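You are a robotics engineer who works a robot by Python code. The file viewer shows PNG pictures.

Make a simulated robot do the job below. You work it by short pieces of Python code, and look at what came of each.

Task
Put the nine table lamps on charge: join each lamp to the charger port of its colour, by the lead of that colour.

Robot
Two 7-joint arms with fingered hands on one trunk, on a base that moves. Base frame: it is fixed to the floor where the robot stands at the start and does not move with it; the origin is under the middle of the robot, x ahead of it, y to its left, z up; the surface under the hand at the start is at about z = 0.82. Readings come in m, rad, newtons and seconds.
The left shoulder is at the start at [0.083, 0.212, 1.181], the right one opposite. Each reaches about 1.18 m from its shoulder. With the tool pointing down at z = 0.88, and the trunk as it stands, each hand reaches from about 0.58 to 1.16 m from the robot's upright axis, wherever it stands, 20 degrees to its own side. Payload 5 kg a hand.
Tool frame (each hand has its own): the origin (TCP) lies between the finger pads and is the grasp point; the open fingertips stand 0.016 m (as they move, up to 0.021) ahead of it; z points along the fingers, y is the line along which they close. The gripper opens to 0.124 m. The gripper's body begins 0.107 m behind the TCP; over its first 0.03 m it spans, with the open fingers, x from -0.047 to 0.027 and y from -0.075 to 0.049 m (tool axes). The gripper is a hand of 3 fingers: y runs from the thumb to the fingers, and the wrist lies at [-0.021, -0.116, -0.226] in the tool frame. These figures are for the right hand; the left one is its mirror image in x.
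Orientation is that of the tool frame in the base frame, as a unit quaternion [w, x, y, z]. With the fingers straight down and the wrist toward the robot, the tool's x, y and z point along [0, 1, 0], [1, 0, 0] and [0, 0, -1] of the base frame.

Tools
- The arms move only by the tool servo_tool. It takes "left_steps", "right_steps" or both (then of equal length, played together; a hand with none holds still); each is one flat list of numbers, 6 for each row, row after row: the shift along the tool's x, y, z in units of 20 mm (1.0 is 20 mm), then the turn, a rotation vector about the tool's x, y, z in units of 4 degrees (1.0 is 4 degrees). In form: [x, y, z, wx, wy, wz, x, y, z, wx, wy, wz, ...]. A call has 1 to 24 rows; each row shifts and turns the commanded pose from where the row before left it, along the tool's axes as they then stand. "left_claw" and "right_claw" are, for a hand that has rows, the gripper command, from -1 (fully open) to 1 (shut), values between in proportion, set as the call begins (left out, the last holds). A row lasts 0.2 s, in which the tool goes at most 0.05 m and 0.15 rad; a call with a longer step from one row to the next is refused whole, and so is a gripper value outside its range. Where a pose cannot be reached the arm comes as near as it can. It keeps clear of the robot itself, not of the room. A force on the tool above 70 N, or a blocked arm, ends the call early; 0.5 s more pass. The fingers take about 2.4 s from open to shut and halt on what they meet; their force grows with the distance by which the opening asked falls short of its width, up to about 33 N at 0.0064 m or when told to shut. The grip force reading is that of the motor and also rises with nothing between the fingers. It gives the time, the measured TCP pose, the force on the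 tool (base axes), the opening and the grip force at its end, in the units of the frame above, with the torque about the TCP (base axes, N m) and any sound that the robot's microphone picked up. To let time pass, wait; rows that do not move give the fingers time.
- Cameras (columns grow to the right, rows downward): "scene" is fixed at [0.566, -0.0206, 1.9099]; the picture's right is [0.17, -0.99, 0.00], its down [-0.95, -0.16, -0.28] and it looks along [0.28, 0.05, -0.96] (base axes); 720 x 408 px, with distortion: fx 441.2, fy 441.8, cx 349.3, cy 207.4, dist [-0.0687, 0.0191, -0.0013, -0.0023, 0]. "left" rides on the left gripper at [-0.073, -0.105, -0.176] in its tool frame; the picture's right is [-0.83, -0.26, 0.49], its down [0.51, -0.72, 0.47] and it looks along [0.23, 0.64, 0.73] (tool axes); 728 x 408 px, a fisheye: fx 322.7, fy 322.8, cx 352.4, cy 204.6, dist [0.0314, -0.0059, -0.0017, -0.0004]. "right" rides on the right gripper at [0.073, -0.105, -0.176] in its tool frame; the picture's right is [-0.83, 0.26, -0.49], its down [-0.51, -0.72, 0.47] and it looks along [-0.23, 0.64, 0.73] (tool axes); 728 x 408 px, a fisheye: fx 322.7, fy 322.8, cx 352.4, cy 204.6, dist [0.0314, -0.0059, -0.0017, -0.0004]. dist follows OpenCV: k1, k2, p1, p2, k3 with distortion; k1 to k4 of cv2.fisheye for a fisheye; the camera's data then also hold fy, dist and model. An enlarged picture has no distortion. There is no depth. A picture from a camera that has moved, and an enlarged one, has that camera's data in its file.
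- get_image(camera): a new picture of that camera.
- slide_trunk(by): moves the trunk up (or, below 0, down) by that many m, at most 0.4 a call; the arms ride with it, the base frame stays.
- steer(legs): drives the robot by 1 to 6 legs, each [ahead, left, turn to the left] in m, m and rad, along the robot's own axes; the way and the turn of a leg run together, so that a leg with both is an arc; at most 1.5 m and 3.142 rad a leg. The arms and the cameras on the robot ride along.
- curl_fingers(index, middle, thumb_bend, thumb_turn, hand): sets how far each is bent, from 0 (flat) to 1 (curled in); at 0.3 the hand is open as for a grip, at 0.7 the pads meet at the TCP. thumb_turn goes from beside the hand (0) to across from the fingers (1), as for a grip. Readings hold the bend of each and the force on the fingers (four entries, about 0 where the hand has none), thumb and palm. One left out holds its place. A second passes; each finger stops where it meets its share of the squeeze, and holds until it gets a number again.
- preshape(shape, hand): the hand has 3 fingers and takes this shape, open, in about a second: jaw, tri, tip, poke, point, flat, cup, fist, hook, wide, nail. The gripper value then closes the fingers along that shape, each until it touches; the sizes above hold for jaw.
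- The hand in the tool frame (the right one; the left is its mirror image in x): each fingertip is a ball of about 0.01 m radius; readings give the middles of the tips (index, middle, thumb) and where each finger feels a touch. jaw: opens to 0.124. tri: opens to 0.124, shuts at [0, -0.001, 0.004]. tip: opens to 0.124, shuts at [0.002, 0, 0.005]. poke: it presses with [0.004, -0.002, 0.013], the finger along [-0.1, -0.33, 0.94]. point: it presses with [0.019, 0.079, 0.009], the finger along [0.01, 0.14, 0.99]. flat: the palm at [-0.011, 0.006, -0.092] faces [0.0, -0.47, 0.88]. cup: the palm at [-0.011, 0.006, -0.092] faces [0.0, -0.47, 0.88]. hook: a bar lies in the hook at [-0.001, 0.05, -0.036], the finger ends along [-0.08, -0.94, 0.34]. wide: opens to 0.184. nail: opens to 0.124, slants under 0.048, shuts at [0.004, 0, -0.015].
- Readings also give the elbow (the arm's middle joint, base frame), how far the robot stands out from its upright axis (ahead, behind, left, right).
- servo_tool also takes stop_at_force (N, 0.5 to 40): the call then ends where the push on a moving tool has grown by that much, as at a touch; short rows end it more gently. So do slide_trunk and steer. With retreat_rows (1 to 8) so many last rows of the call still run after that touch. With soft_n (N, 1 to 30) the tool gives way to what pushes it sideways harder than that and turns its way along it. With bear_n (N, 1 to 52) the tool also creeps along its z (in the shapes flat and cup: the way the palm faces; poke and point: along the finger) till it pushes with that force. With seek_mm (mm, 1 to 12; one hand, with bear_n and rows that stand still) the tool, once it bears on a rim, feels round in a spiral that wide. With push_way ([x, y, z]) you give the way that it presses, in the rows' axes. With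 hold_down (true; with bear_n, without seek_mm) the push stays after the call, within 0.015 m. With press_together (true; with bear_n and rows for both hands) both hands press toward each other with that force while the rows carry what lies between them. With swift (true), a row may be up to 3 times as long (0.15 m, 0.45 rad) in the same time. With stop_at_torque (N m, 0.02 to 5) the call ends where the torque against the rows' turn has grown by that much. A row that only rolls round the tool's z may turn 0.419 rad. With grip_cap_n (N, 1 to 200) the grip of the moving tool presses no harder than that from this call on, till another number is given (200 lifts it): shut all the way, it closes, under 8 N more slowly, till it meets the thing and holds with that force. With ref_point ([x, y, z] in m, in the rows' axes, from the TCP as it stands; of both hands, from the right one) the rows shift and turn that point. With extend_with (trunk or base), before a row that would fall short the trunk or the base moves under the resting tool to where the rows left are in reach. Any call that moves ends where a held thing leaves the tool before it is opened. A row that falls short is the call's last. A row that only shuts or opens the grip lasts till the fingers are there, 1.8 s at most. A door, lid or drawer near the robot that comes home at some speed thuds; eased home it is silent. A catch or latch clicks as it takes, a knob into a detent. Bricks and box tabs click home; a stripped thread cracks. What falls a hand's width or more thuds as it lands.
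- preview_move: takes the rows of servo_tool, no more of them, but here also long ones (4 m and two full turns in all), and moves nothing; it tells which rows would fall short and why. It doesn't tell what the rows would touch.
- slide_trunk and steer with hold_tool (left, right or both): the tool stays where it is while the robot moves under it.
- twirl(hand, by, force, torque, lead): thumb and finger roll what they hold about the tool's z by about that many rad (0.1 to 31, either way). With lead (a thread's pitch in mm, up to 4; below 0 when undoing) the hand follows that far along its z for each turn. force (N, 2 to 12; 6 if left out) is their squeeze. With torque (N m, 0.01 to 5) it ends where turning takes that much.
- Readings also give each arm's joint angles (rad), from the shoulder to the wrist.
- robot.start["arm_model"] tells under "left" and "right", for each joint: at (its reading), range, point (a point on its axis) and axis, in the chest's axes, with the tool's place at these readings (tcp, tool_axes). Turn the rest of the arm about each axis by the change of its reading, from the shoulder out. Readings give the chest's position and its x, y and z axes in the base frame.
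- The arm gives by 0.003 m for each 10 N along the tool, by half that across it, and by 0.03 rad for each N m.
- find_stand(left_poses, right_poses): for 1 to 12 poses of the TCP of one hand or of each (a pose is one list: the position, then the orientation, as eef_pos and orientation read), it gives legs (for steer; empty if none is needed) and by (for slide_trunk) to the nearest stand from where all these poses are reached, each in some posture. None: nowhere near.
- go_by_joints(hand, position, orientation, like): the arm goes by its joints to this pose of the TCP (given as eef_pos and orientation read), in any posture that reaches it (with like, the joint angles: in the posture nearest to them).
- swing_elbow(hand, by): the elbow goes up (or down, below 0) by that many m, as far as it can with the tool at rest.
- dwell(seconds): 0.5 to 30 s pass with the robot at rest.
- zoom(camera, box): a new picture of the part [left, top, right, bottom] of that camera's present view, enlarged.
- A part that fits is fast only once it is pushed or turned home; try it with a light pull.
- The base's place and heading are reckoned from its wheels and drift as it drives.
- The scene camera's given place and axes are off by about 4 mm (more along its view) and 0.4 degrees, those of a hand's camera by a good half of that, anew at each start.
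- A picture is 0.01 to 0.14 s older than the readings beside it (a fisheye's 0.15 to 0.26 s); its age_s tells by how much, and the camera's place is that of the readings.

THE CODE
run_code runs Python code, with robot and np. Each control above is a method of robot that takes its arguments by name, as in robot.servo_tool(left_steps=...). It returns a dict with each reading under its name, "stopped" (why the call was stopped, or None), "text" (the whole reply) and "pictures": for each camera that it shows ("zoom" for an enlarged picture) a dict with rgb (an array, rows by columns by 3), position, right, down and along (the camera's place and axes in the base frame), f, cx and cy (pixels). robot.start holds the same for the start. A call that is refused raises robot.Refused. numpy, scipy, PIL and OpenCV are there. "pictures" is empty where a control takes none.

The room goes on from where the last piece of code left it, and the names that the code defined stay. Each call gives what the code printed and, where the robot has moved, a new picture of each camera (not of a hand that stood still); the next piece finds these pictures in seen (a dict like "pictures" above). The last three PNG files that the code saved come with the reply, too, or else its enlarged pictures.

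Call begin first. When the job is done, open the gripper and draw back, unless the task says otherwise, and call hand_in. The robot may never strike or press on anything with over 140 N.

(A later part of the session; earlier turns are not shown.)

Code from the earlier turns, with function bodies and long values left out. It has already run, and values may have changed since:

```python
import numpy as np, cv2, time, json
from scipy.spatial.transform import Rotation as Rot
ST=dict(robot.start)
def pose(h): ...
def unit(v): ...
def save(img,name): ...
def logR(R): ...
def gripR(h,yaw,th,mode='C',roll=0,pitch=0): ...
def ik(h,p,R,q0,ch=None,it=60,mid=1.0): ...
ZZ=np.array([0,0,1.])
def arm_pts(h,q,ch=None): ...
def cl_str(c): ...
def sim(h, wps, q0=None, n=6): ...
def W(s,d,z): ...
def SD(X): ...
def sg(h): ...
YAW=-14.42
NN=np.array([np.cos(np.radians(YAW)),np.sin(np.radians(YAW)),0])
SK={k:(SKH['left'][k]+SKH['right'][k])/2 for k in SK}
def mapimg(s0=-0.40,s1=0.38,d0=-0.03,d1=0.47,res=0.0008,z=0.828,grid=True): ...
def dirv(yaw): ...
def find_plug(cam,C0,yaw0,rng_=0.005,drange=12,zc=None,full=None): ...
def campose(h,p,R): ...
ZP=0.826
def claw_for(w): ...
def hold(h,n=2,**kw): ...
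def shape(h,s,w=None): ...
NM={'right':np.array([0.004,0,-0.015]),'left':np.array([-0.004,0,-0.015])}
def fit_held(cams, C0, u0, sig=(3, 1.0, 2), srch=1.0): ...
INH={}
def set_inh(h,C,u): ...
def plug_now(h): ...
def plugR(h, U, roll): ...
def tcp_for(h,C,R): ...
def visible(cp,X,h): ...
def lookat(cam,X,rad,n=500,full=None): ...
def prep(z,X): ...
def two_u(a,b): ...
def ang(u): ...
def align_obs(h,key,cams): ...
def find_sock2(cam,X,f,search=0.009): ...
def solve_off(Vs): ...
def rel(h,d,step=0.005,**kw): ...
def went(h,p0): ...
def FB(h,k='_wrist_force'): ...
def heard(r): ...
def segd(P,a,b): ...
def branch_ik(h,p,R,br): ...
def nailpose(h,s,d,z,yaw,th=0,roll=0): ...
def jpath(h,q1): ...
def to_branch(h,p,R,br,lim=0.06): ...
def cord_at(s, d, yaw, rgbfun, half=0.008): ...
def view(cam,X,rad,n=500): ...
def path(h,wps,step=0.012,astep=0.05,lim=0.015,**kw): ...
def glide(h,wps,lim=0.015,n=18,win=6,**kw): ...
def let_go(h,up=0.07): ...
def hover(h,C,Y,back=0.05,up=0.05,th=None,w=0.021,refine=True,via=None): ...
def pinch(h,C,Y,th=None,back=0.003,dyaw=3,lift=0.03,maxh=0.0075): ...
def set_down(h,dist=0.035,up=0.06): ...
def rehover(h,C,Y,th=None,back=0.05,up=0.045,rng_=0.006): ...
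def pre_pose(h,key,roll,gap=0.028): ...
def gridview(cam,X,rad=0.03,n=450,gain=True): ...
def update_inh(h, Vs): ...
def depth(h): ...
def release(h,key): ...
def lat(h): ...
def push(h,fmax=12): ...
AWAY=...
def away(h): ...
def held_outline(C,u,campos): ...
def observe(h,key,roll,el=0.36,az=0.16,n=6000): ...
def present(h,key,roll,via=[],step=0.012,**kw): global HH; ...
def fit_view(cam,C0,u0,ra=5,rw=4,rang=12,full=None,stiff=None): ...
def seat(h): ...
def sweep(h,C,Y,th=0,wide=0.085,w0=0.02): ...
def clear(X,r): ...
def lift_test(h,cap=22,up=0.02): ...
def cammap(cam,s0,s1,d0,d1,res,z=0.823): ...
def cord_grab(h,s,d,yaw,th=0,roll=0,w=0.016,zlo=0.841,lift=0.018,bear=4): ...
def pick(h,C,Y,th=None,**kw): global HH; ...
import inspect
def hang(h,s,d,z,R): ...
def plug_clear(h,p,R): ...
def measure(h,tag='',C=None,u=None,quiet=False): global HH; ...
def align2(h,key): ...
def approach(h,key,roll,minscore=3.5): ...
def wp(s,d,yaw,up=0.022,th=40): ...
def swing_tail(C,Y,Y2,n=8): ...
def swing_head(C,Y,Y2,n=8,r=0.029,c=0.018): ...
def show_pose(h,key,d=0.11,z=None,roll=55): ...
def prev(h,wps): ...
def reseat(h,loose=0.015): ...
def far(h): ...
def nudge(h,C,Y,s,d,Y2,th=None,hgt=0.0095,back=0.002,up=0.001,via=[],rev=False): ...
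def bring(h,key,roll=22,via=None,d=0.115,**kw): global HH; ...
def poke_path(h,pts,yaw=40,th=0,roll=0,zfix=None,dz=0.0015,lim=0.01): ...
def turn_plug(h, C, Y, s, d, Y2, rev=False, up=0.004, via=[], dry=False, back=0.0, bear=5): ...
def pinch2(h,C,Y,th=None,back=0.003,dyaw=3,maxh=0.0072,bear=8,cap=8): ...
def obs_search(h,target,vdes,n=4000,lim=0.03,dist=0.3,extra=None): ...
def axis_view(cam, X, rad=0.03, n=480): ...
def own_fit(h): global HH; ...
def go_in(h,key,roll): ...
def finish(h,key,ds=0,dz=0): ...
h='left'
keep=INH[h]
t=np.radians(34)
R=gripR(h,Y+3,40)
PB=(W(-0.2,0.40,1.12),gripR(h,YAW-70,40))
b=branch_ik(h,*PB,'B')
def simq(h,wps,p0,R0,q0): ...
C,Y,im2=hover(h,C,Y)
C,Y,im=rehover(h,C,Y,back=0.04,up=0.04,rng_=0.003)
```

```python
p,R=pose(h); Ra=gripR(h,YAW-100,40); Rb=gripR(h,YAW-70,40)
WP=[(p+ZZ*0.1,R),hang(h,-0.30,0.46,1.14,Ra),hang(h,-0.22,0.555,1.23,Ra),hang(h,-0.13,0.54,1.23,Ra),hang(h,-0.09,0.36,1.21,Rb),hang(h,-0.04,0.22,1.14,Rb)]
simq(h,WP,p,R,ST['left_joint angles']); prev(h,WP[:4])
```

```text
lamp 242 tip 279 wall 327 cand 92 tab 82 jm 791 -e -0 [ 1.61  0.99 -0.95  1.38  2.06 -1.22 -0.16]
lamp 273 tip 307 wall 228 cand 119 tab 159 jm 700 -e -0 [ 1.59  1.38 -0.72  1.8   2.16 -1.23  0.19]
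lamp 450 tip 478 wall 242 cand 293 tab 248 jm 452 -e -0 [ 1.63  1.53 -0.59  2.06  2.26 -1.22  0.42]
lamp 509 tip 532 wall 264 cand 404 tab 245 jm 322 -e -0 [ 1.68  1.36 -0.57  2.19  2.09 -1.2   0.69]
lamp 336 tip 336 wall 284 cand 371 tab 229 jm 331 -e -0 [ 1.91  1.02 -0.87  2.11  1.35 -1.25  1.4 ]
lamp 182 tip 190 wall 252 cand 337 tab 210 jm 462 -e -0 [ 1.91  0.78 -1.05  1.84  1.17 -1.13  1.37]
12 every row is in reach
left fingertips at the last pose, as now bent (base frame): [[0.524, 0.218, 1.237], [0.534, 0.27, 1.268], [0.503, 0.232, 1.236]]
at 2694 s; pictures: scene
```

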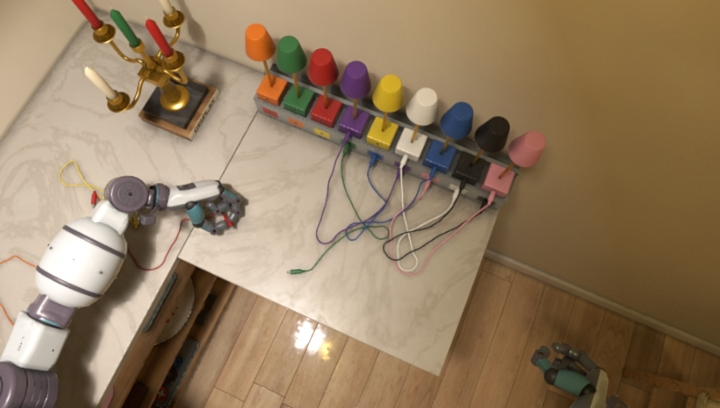

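```python
for yaw,th in ((100,70),(90,60),(110,60),(100,50)):
    Rw=gripR('right',YAW+yaw,th); pw=W(0.2,0.27,0.98); print(yaw,th,visible(campose('right',pw,Rw),W(-0.5,0.42,0.83),'right'),visible(campose('right',pw,Rw),W(-0.3,0.3,0.83),'right'),cl_str(sim('right',[(pw,Rw)])[0]))
Rw=gripR('right',YAW+100,55); path('right',[(pw,Rw)],step=0.04,astep=0.13)
path(h,WP[:3],step=0.012,astep=0.06); hold(h,3)
save(gridview('right',W(-0.48,0.42,0.88),0.2,600),'a.png')
```

```text
100 70 True True lamp 212 tip 243 wall 105 cand 634 tab 141 jm 128 -e -0 oth 448
90 60 True True lamp 218 tip 243 wall 99 cand 637 tab 155 jm 120 -e -0 oth 449
110 60 True True lamp 203 tip 244 wall 115 cand 631 tab 156 jm 139 -e -0 oth 444
100 50 True True lamp 209 tip 243 wall 116 cand 634 tab 165 jm 134 -e -0 oth 447
path right err [ 0.7  1.3 -1.8] 0.45 F [-0.7  0.2  0.1] []
path left err [-1.6 -3.8  1. ] 0.42 F [0.2 0.5 0.4] []
at 2707 s; pictures: scene, right, left, a.png
```

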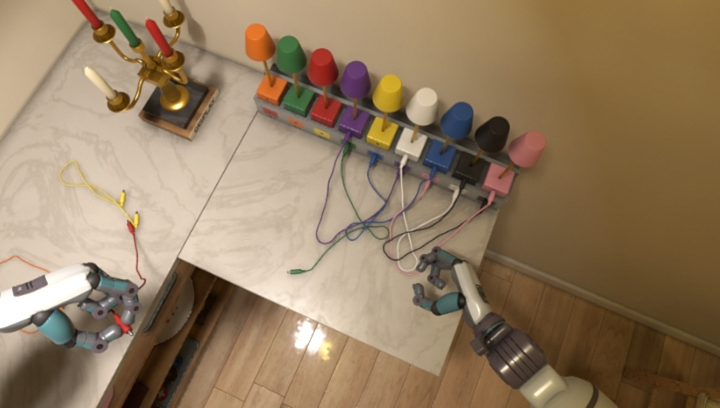

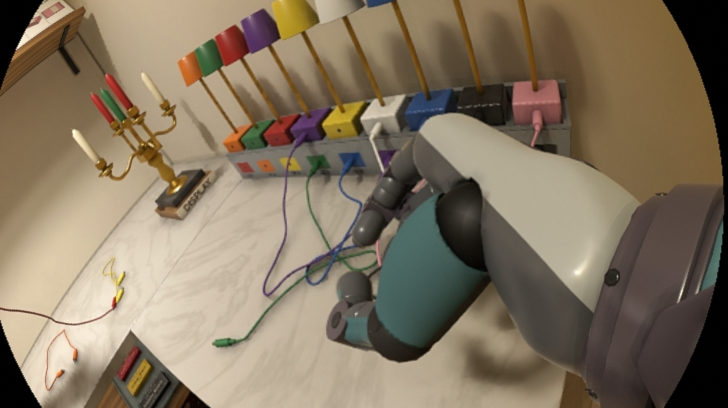

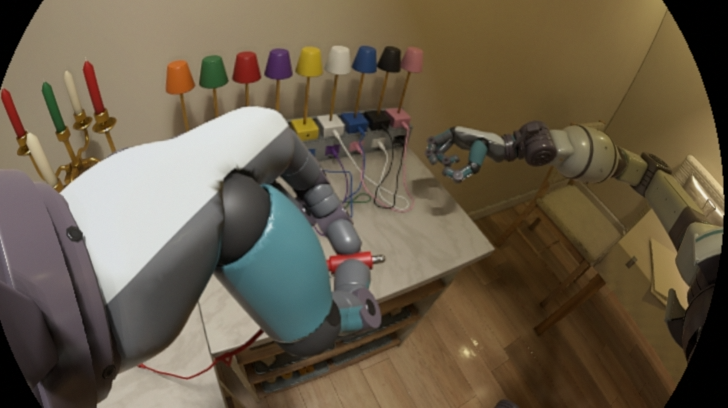

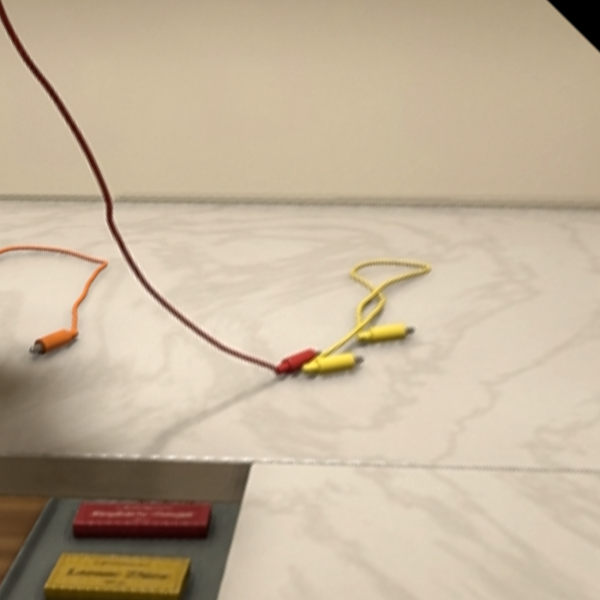

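```python
WP=[hang(h,-0.17,0.49,1.225,Ra),hang(h,-0.17,0.30,1.215,Rb),hang(h,-0.17,0.17,1.2,Rb)]
path(h,WP,step=0.012,astep=0.06); hold(h,3); i0=gridview('right',W(-0.38,0.36,0.86),0.16,450)
save(i0,'a.png')
```

```text
path left err [0.8 1.7 1.4] 0.36 F [-0.1  0.5 -0.6] []
at 2717 s; pictures: scene, left, a.png
```

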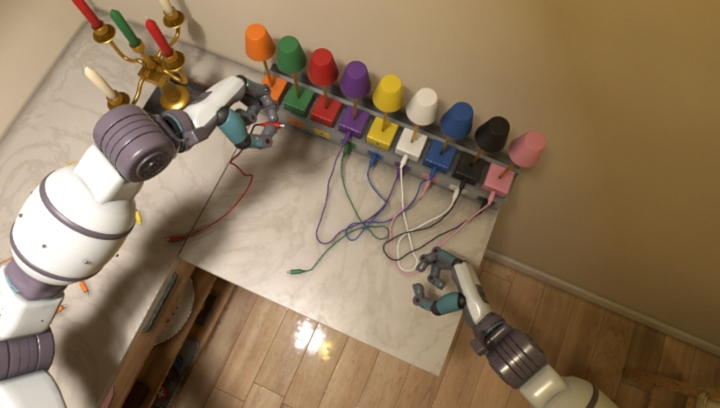

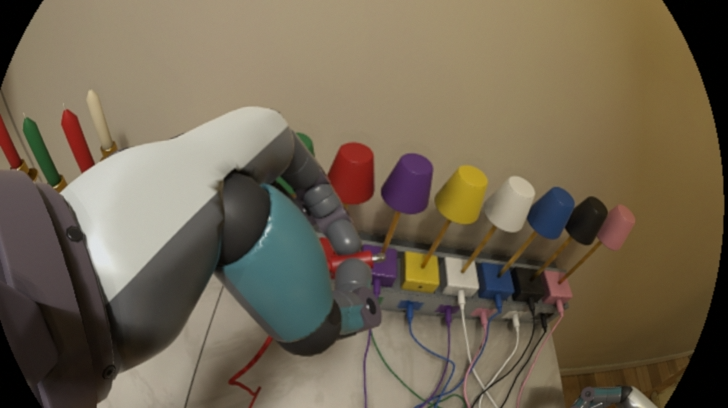

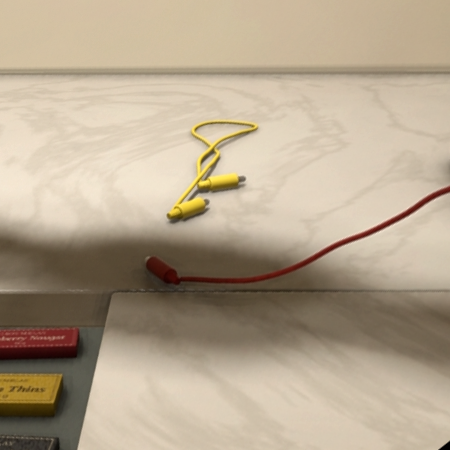

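```python
path(h,[hang(h,-0.06,0.15,1.19,Rb)],step=0.010,astep=0.06); hold(h,3); save(gridview('right',W(-0.32,0.33,0.86),0.16,450),'a.png')
def show_pose(h,key,d=0.11,z=None,roll=55):
    Rm=plugR(h,NN,roll); s=SD(SK[key]); return tcp_for(h,W(max(s[0],-0.26),d,z or (0.93 if key[0]=='p' else 0.95)),Rm),Rm
key='p_red'; Rc=gripR(h,YAW-35,40)
via=[hang(h,-0.17,0.19,1.08,Rc)]
simq(h,via+[show_pose(h,key,0.115),pre_pose(h,key,25,0.045),pre_pose(h,key,25,-0.009)],*pose(h),ST['left_joint angles'])
```

```text
path left err [-0.4  0.4 -0.4] 0.15 F [0.7 0.3 0.2] []
lamp 138 tip 130 wall 196 cand 221 tab 212 jm 689 -e -0 [ 1.93  0.84 -1.19  1.82  0.77 -1.28  1.91]
lamp 127 tip 100 wall 185 cand 91 tab 79 jm 683 -e -0 [ 1.77  0.75 -1.07  1.29  1.31 -1.26  2.32]
lamp 72 tip 52 wall 137 cand 56 tab 28 jm 671 -e -0 [ 1.81  0.63 -1.26  1.17  0.84 -1.23  2.33]
lamp 18 tip -2 wall 83 cand 52 tab 28 jm 724 -e -0 [ 1.84  0.48 -1.23  0.92  0.83 -1.18  2.22]
at 2721 s; pictures: scene, left, a.png
```

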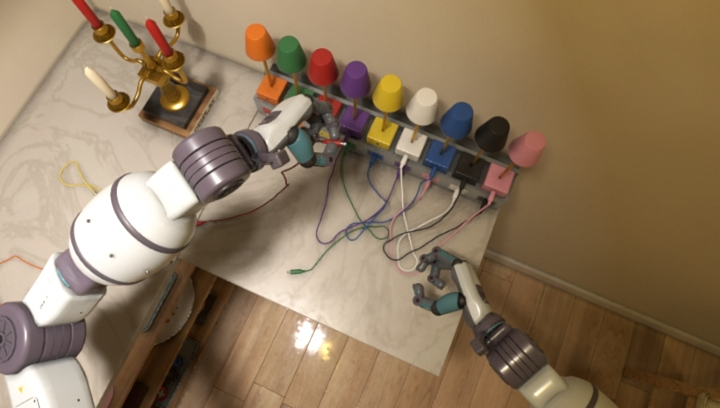

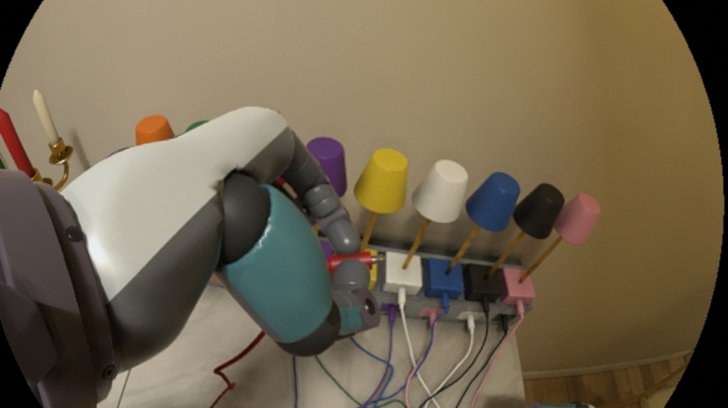

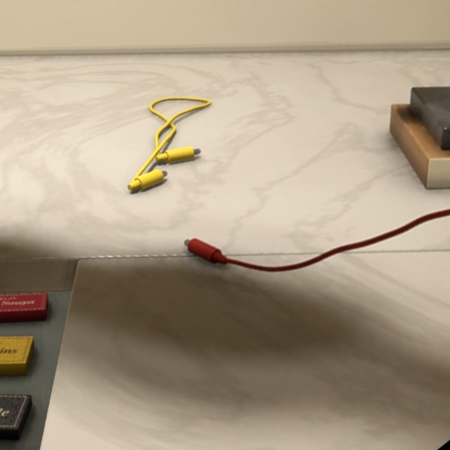

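```python
path(h,[hang(h,0.0,0.13,1.21,Rb)],step=0.010,astep=0.06); hold(h,2)
bring(h,key,25,via=[hang(h,-0.17,0.17,1.1,Rc)])
```

```text
path left err [-1.   0.5 -0.8] 0.15 F [ 1.5 -0.  -0.8] []
lamp 18 tip -2 wall 83 cand 52 tab 28 jm 671 -e -0 oth 270 [ 1.82  0.48 -1.23  0.91  0.83 -1.17  2.22]
path left err [2.7 0.8 0.5] 0.28 F [-0.8 -0.6  0.3] []
[[-0.0034, 0.0026, -0.0094], None, [-0.0039, -0.008, -0.0103]]
final pose lamp 18 tip -2 wall 83 cand 58 tab 31 jm 0.78 e 0.0000
obs cost 0.14 cam [0.0242 0.1036 1.0241] tcp [-0.17    0.1397  0.9183] lamp 75 tip 115 wall 138 cand 244 tab 40 jm 464 -e -0 oth 55
path right err [ 1.1 -1.   1.8] 0.11 F [ 0.2 -0.   0.4] []
 [5.9, 7.0] in hand [-4.5 -1.6 -8. ] [-0.87  -0.096  0.484] tilt 29.1 yaw +7.0 pitch +5.7
  side view offset [ 0.3 -3.6 -0.4]
 [6.5, 6.9] in hand [-4.5 -1.6 -7.8] [-0.87  -0.087  0.485] tilt 29.1 yaw +7.2 pitch +5.3
  side view offset [ 0.3 -4.  -0.4]
15 {} lamp 13 tip 1 wall 86 cand 56 tab 41 jm 664 -e -0 oth 51
25 {} lamp 14 tip 1 wall 86 cand 50 tab 33 jm 692 -e -0 oth 73
33 {} lamp 11 tip 1 wall 86 cand 46 tab 28 jm 650 -e -0 oth 73
at 2736 s; pictures: scene, right, left, b.png
```

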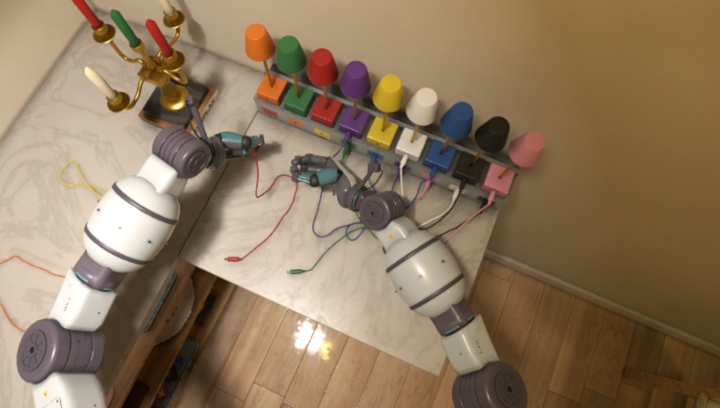

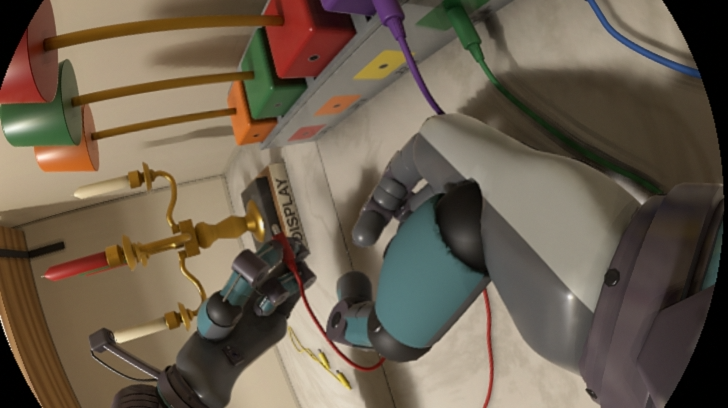

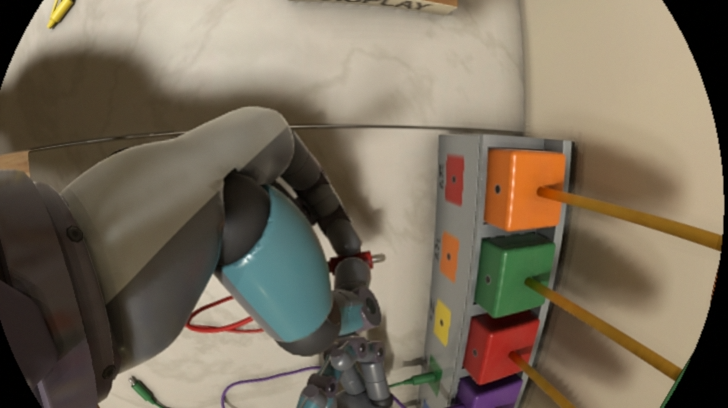

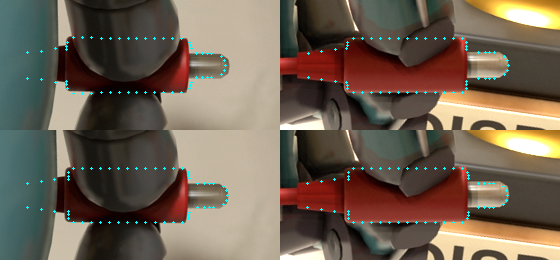

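```python
go_in(h,key,24)
```

```text
path left err [0.6 0.9 1.2] 0.33 F [-0.3  0.7 -0.6] []
lamp 14 tip 1 wall 86 cand 50 tab 34 jm 705 -e -0 oth 73 {}
  left score 5.83 x [-0.2  0.4 -0.2] sock 0.85 [ 0.6 -0.   3.3] wn [ 0.99 -0.12] e -0.4
  right score 7.33 x [ 2.1  1.4 -0.2] sock 0.94 [-0.5 -0.  -8.3] wn [ 0.47 -0.88] e 2.4
 off [-0.7  0.  -3. ] gaps [22.1 23.2] lsq [-0.7 22.6 -3.2]
 left over [ 1.1 -0.  -0.7] gap 2.2
at 2748 s; pictures: scene, left, b.png, c.png
```

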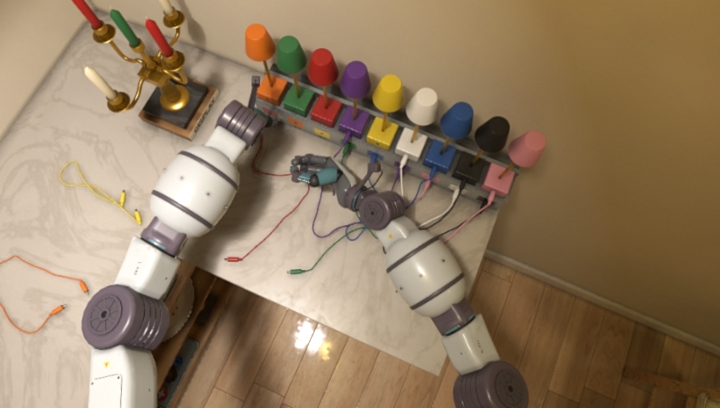

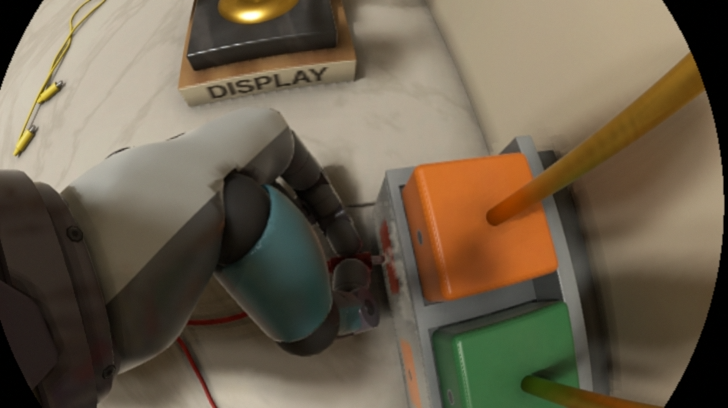

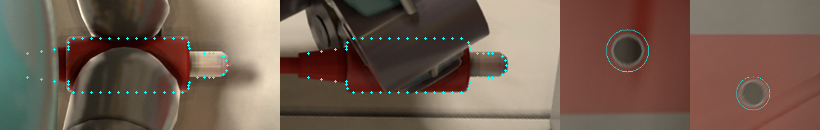

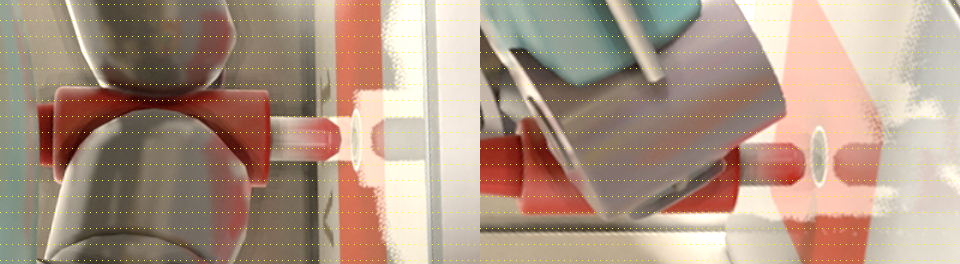

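```python
finish(h,key,ds=0.1,dz=0.9)
```

```text
STOPPED stopped in row 3 (left hand): the held thing left the tool; the commanded pose is now the measured one
-0.9:(0,-0,0) 1.9:(1,-1,-1) 3.3:(0,0,0) 4.7:(0,-0,-0) 6.9:(0,-0,-0) 8.6:(-0,0,-0) 11.3:(-0,-0,0) 12.0:(-0,-2,-0) 12.2:(2,-8,0) 12.3:(3,-11,0) 12.3:(2,-12,1) 12.3:(0,-13,0) 12.3:(-1,-14,0) 12.3:(0,-13,-1) 12.3:(1,-13,-1) [] against aim [ 0.3  0.  -0.2]
False
at 2771 s; pictures: scene, left, d.png
```

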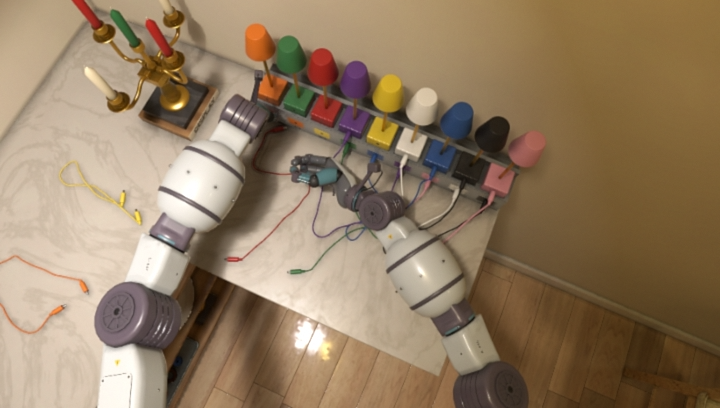

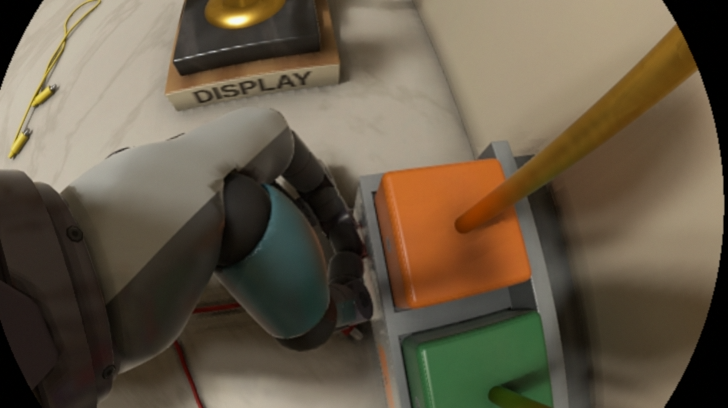

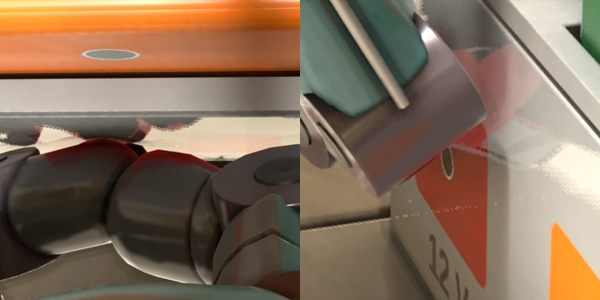

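```python
rel(h,-NN*0.012,step=0.003); rel(h,-NN*0.05+ZZ*0.05,step=0.012); hold(h,3,claw=claw_for(0.021),grip_cap_n=200)
src=inspect.getsource(push).replace("r=rel(h,NN*fw+side,step=0.0008,stop_at_force=9); hd+=heard(r); r=hold(h,3); hd+=heard(r);","r=rel(h,NN*fw+side,step=0.0008,stop_at_force=9); hd+=heard(r); r=hold(h,3); hd+=heard(r); t=r.get(h+'_touch')\n        if not t or t[0] is None or t[2] is None: log.append('LOST'); break\n       ")
exec(src); PUSH_SRC=src
p,R=pose('right'); path('right',[(W(-0.1,0.2,1.0),R),(W(0.15,0.28,1.03),AWAY['right'][1])],step=0.04,astep=0.13)
p,R=pose(h); path(h,[(W(-0.27,0.2,1.0),R),(W(-0.12,0.40,1.08),gripR(h,YAW-30,40))],step=0.04,astep=0.13); hold(h)
save(mapimg(-0.55,0.0,-0.02,0.45,0.0008),'a.png')
```

```text
path right err [ 0.6  0.6 -2.2] 0.42 F [-0.9 -0.2  0. ] []
path left err [-2.4 -1.4 -0.7] 0.06 F [-0.4  1.2 -0.3] []
at 2782 s; pictures: scene, right, left, a.png
```

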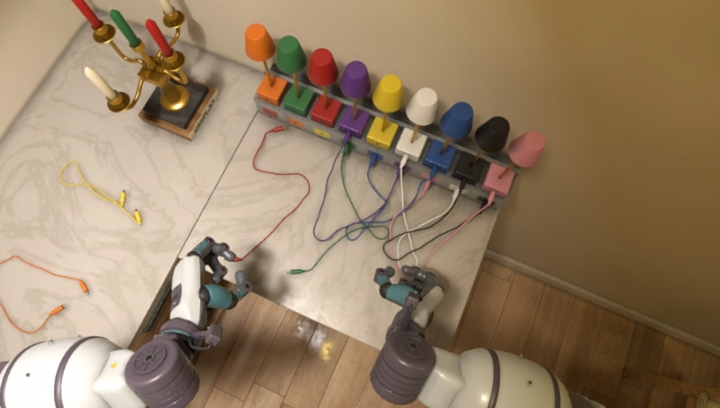

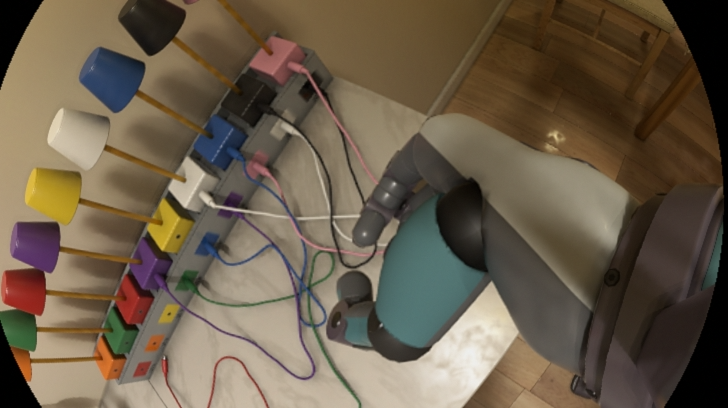

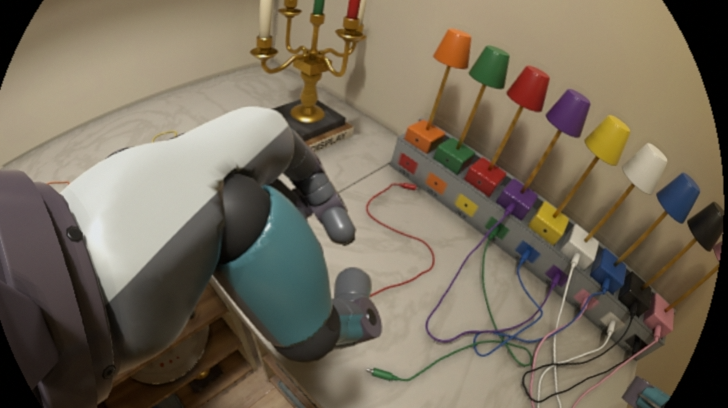

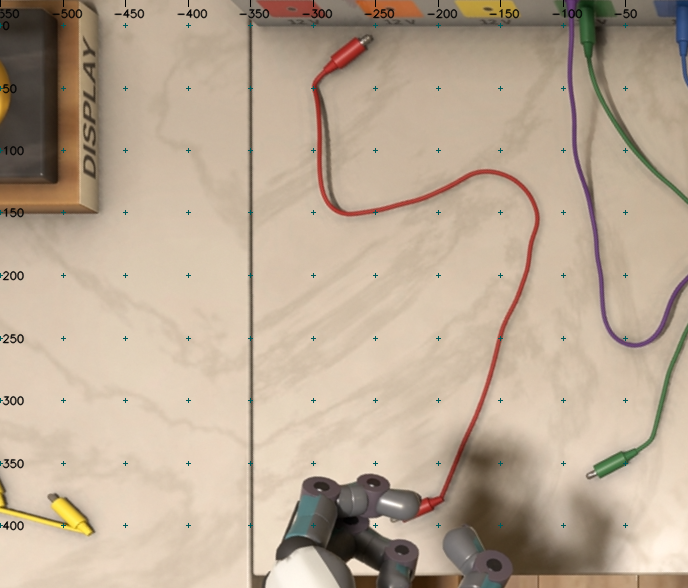

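```python
poke_path(h,[W(-0.268,0.122,ZP),W(-0.278,0.15,ZP),W(-0.275,0.255,ZP)],yaw=35,th=15,dz=0.001)
shape(h,'nail',0.021); path(h,[(W(-0.12,0.42,1.08),gripR(h,YAW-30,40))],step=0.04,astep=0.13); hold(h)
save(mapimg(-0.55,0.0,-0.02,0.45,0.0008),'a.png')
```

```text
plan lamp 95 tip 103 wall 180 cand 103 tab 43 jm 179 -e -0 oth 195
path left err [-0.7 -0.6  3. ] 0.12 F [ 0.2 -0.8  1.2] []
STOPPED stopped in row 14 (left hand): the force on the tool changed by as much as was asked; the commanded pose now lies on the row's line, as far along as the tool got
tip at [-267.9  121.7  829.7] None
path left err [ 0.4 -1.1  1. ] 0.61 F [ 0.5 -0.4 -0.7] []
at 2814 s; pictures: scene, left, a.png
```

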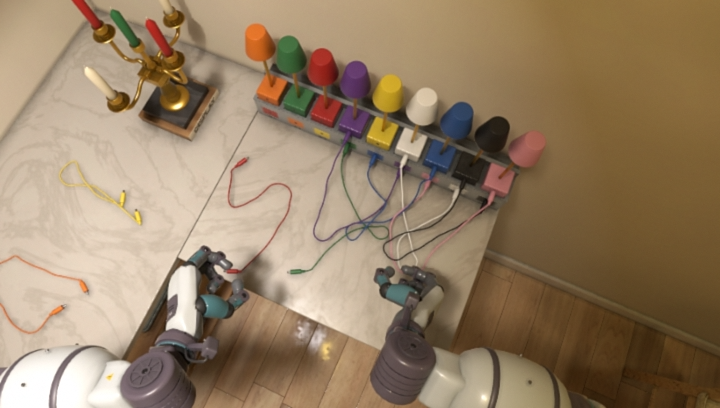

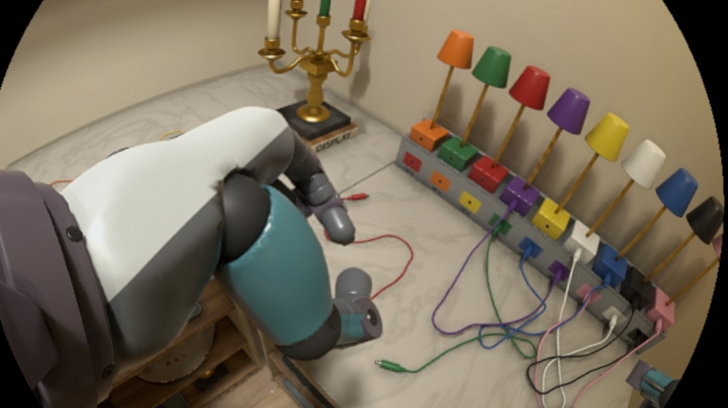

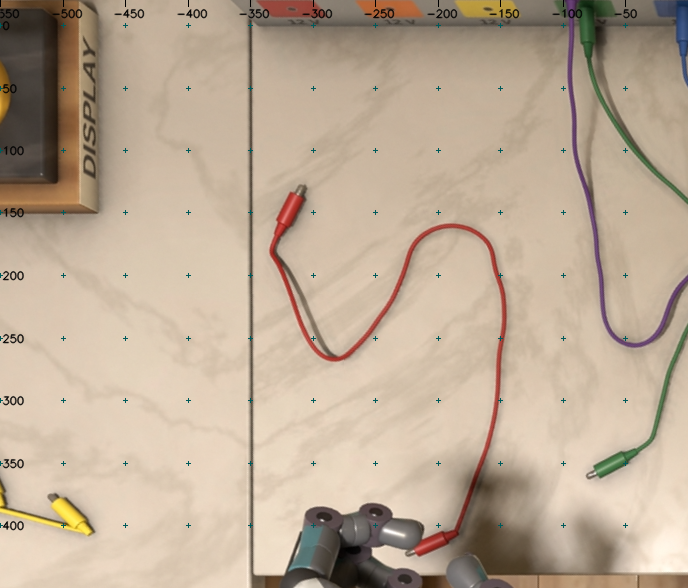

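```python
def take(h,s,d,yaw,back=0.003,via=None,lim=0.02,**kw):
    C,Y,im=find_plug('scene',W(s,d,ZP),YAW+yaw,0.005,12)
    R=gripR(h,Y-3*sg(h),40); w,q=sim(h,(via or [])+[(C+ZZ*0.13-dirv(Y)*0.05-R@NM[h],R),(C+ZZ*0.05-dirv(Y)*0.05-R@NM[h],R),(C+ZZ*0.004-R@NM[h],R)]); print(cl_str(w),np.round(q,2))
    assert min(w['lamp'],w['cand'],w['wall'],w['oth'])>lim and w['-e']>-0.002
    C,Y,im2=hover(h,C,Y,via=via); C,Y,im3=rehover(h,C,Y,back=0.042,up=0.04,rng_=0.003); save(np.hstack([im,im2,im3]),'a.png')
    pick(h,C,Y,back=back,**kw); own_fit(h); return C,Y
C,Y=take(h,-0.317,0.146,-27)
```

```text
plug scene [-318.9  146.8  826. ] yaw -41.7 score 8.33
lamp 139 tip 120 wall 205 cand 72 tab 9 jm 112 -e -0 oth 209 [ 1.56  0.86 -1.15  1.51  0.46 -0.94  2.  ]
path left err [3.4 1.2 0.8] 0.33 F [-0.2  0.4  0. ] []
at the plug: lamp 137 tip 119 wall 204 cand 70 tab 10 jm 947 -e -0 oth 345 [1.639, 1.005, -1.255, 1.632, 0.562, -0.88, 1.991]
plug left [-315.2  144.3  826. ] yaw -41.5 score 8.15
plug left [-314.7  146.   826. ] yaw -40.2 score 7.49
STOPPED stopped in row 12 (left hand): the force on the tool changed by as much as was asked; the commanded pose now lies on the row's line, as far along as the tool got
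nails off (along, across, up) [0.3 0.5 5.1] [None, None, [0.0028, -0.0239, -0.0059]]
pressed [ 0.9 -0.2  4.5] [[0.0027, 0.0238, -0.0061], None, [0.0031, -0.0231, -0.007]] [ 1.  -0.6  8.1]
l t 2830.1 SD [-311.6  143.3  815.7] F [-3.3, -1.6, 8.1] open 0.0061 grip 8.0 ff [6.0, 0.0, 0.0, 0.0, 13.5, 0.0]
   tips [-0.0057, 0.0098, -0.0148] [-0.0043, -0.0173, -0.0166] touch [[-0.0037, 0.0041, -0.014], None, [-0.0015, -0.014, -0.0093]] stopped None
closed [ 0.1 -1.8  3.7]
grip 8.1 [[-0.0038, 0.0036, -0.0129], None, [-0.0043, -0.0082, -0.0122]]
own view 5.72 [ 0.5 -4.8  0. ] squeeze 8.4
at 2834 s; pictures: scene, left, a.png, p.png
```

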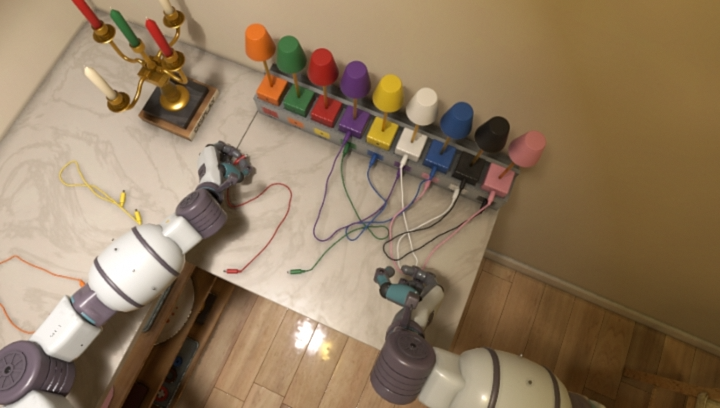

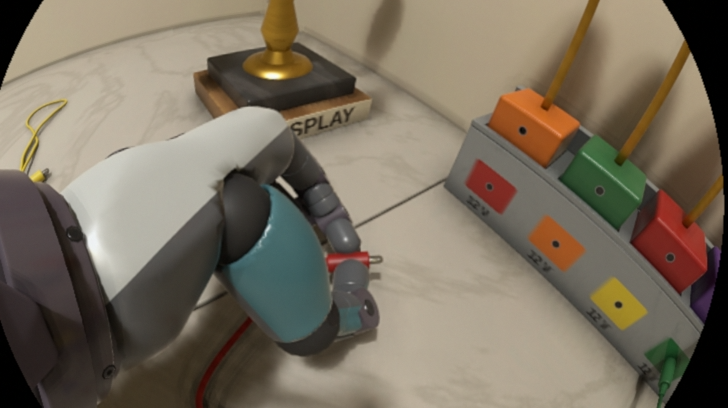

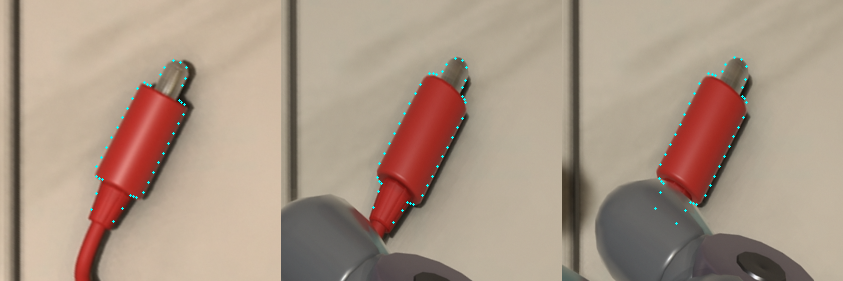

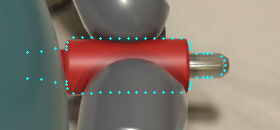

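```python
bring(h,key,24); go_in(h,key,24); print(hold(h,2).get(h+'_touch'))
```

```text
lamp 17 tip -3 wall 82 cand 55 tab 29 jm 674 -e -0 oth 308 [ 1.8   0.46 -1.17  0.91  0.76 -1.19  2.22]
path left err [-1.5  0.3  0.4] 0.28 F [ 0.3  0.7 -0.2] []
[[-0.0046, 0.0029, -0.0134], None, [-0.0052, -0.0076, -0.0121]]
final pose lamp 17 tip -3 wall 82 cand 60 tab 32 jm 0.77 e 0.0000
obs cost 0.15 cam [0.0772 0.1115 1.0219] tcp [-0.1222  0.1366  0.9227] lamp 68 tip 110 wall 153 cand 289 tab 42 jm 316 -e -0 oth 94
path right err [-0.5 -0.9  2.2] 0.4 F [0.4 0.3 0.1] []
 [6.1, 6.5] in hand [ -5.   -5.  -10.9] [-0.836 -0.13   0.534] tilt 32.6 yaw +3.8 pitch +4.9
  side view offset [ 0.1 -3.  -0.3]
 [6.5, 6.6] in hand [ -4.9  -5.1 -11. ] [-0.835 -0.13   0.535] tilt 32.6 yaw +3.7 pitch +4.8
  side view offset [ 0.1 -3.1 -0.3]
14 {} lamp 14 tip -1 wall 84 cand 55 tab 36 jm 666 -e -0 oth 75
24 {} lamp 14 tip -1 wall 84 cand 51 tab 29 jm 703 -e -0 oth 105
32 {} lamp 14 tip -1 wall 84 cand 48 tab 23 jm 694 -e -0 oth 117
path left err [-0.6 -0.2  2.7] 0.16 F [-0.  -0.6 -0.2] []
lamp 14 tip -1 wall 84 cand 51 tab 29 jm 710 -e -0 oth 104 {}
  left score 5.57 x [-1.9 -3.5 -0.2] sock 0.91 [-0.3 -0.   0.4] wn [ 0.99 -0.12] e 3.2
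  right score 7.19 x [ 0.1  1.7 -0.1] sock 0.91 [-2.3 -0.  -5.9] wn [ 0.41 -0.91] e 1.9
 off [ 3.1 -0.  -0.7] gaps [21.6 22.2] lsq [ 3.2 21.9 -0.7]
 left over [ 0.5 -0.   1. ] gap 2.2
[[-0.0039, 0.0034, -0.0129], None, [-0.0035, -0.0079, -0.0133]]
at 2855 s; pictures: scene, right, left, b.png, c.png
```

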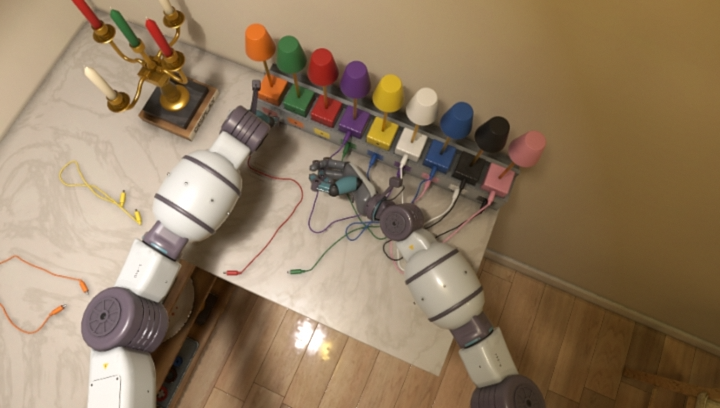

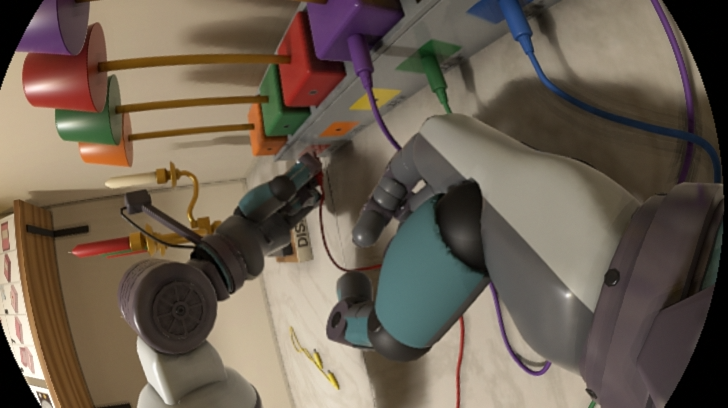

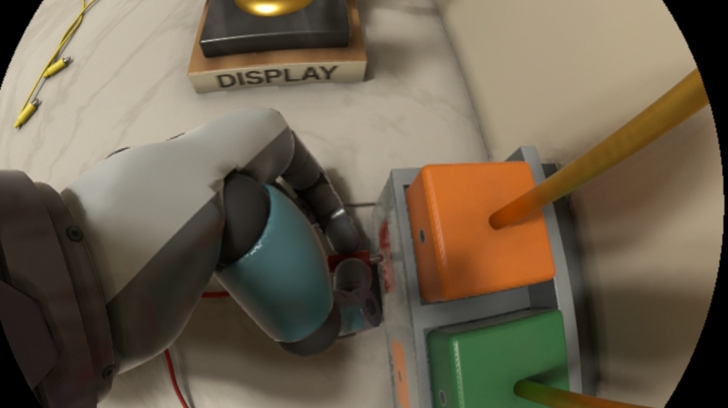

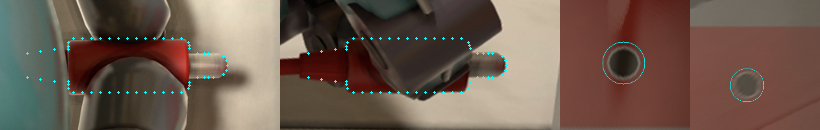

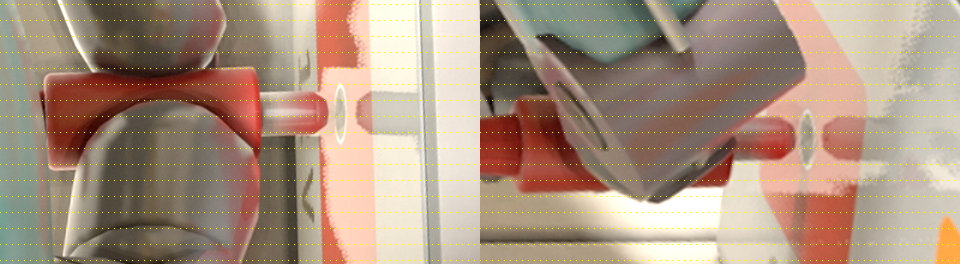

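```python
finish(h,key,ds=0.25,dz=-0.2)
```

```text
-1.3:(-0,0,0) 0.1:(0,-0,0) 3.3:(0,-3,-1) 4.5:(1,-4,0) 5.8:(2,-6,1) 6.1:(1,-8,-1) 7.8:(-0,-8,0) 8.6:(1,-8,0) ['heard: snap'] against aim [ 0.7  0.  -0.3]
True
seated: +0.9 mm [  0.6 -12.    0.3]
released []
at 2882 s; pictures: scene, left, d.png
```

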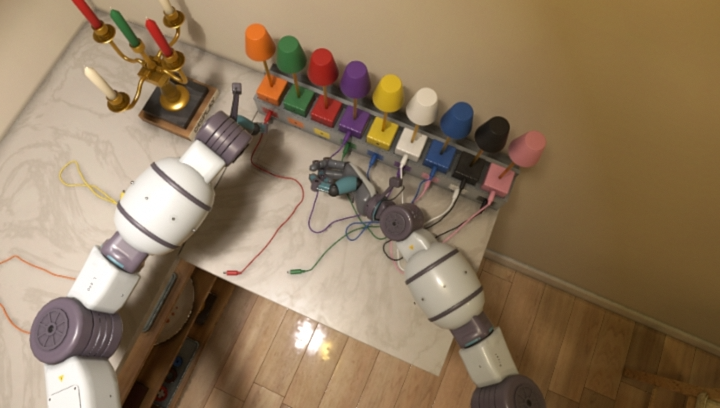

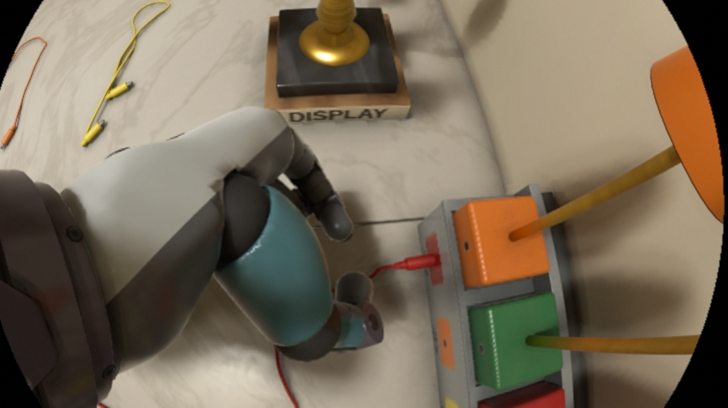

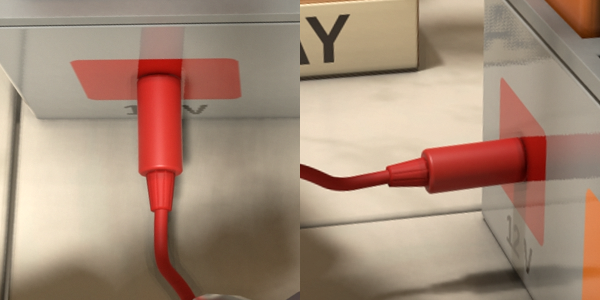

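```python
def park_right():
    p,R=pose('right'); s=SD(p); path('right',[(W(s[0]+0.01,max(s[1]+0.03,0.17),max(s[2]+0.07,0.99)),R),(W(0.2,0.27,1.02),AWAY['right'][1])],step=0.03,astep=0.13)
def park_left():
    p,R=pose('left'); s=SD(p); path('left',[(W(s[0],max(s[1],0.2),max(s[2],1.0)),R),(W(-0.02,0.40,1.1),gripR('left',YAW-50,40))],step=0.04,astep=0.13); hold('left')
park_right(); park_left(); print(ST['left_joint angles'])
save(mapimg(-0.80,0.05,-0.02,0.50,0.001),'a.png'); save(mapimg(-0.62,-0.42,0.3,0.46,0.0004),'b.png')
```

```text
path right err [ 0.3 -1.2  0.3] 0.13 F [0.1 0.1 0.8] []
path left err [-0.1 -0.4 -0.5] 0.42 F [ 0.3  0.2 -0.5] []
[1.906, 1.045, -1.127, 2.436, 0.892, -1.389, 2.04]
at 2889 s; pictures: scene, right, left, a.png, b.png
```

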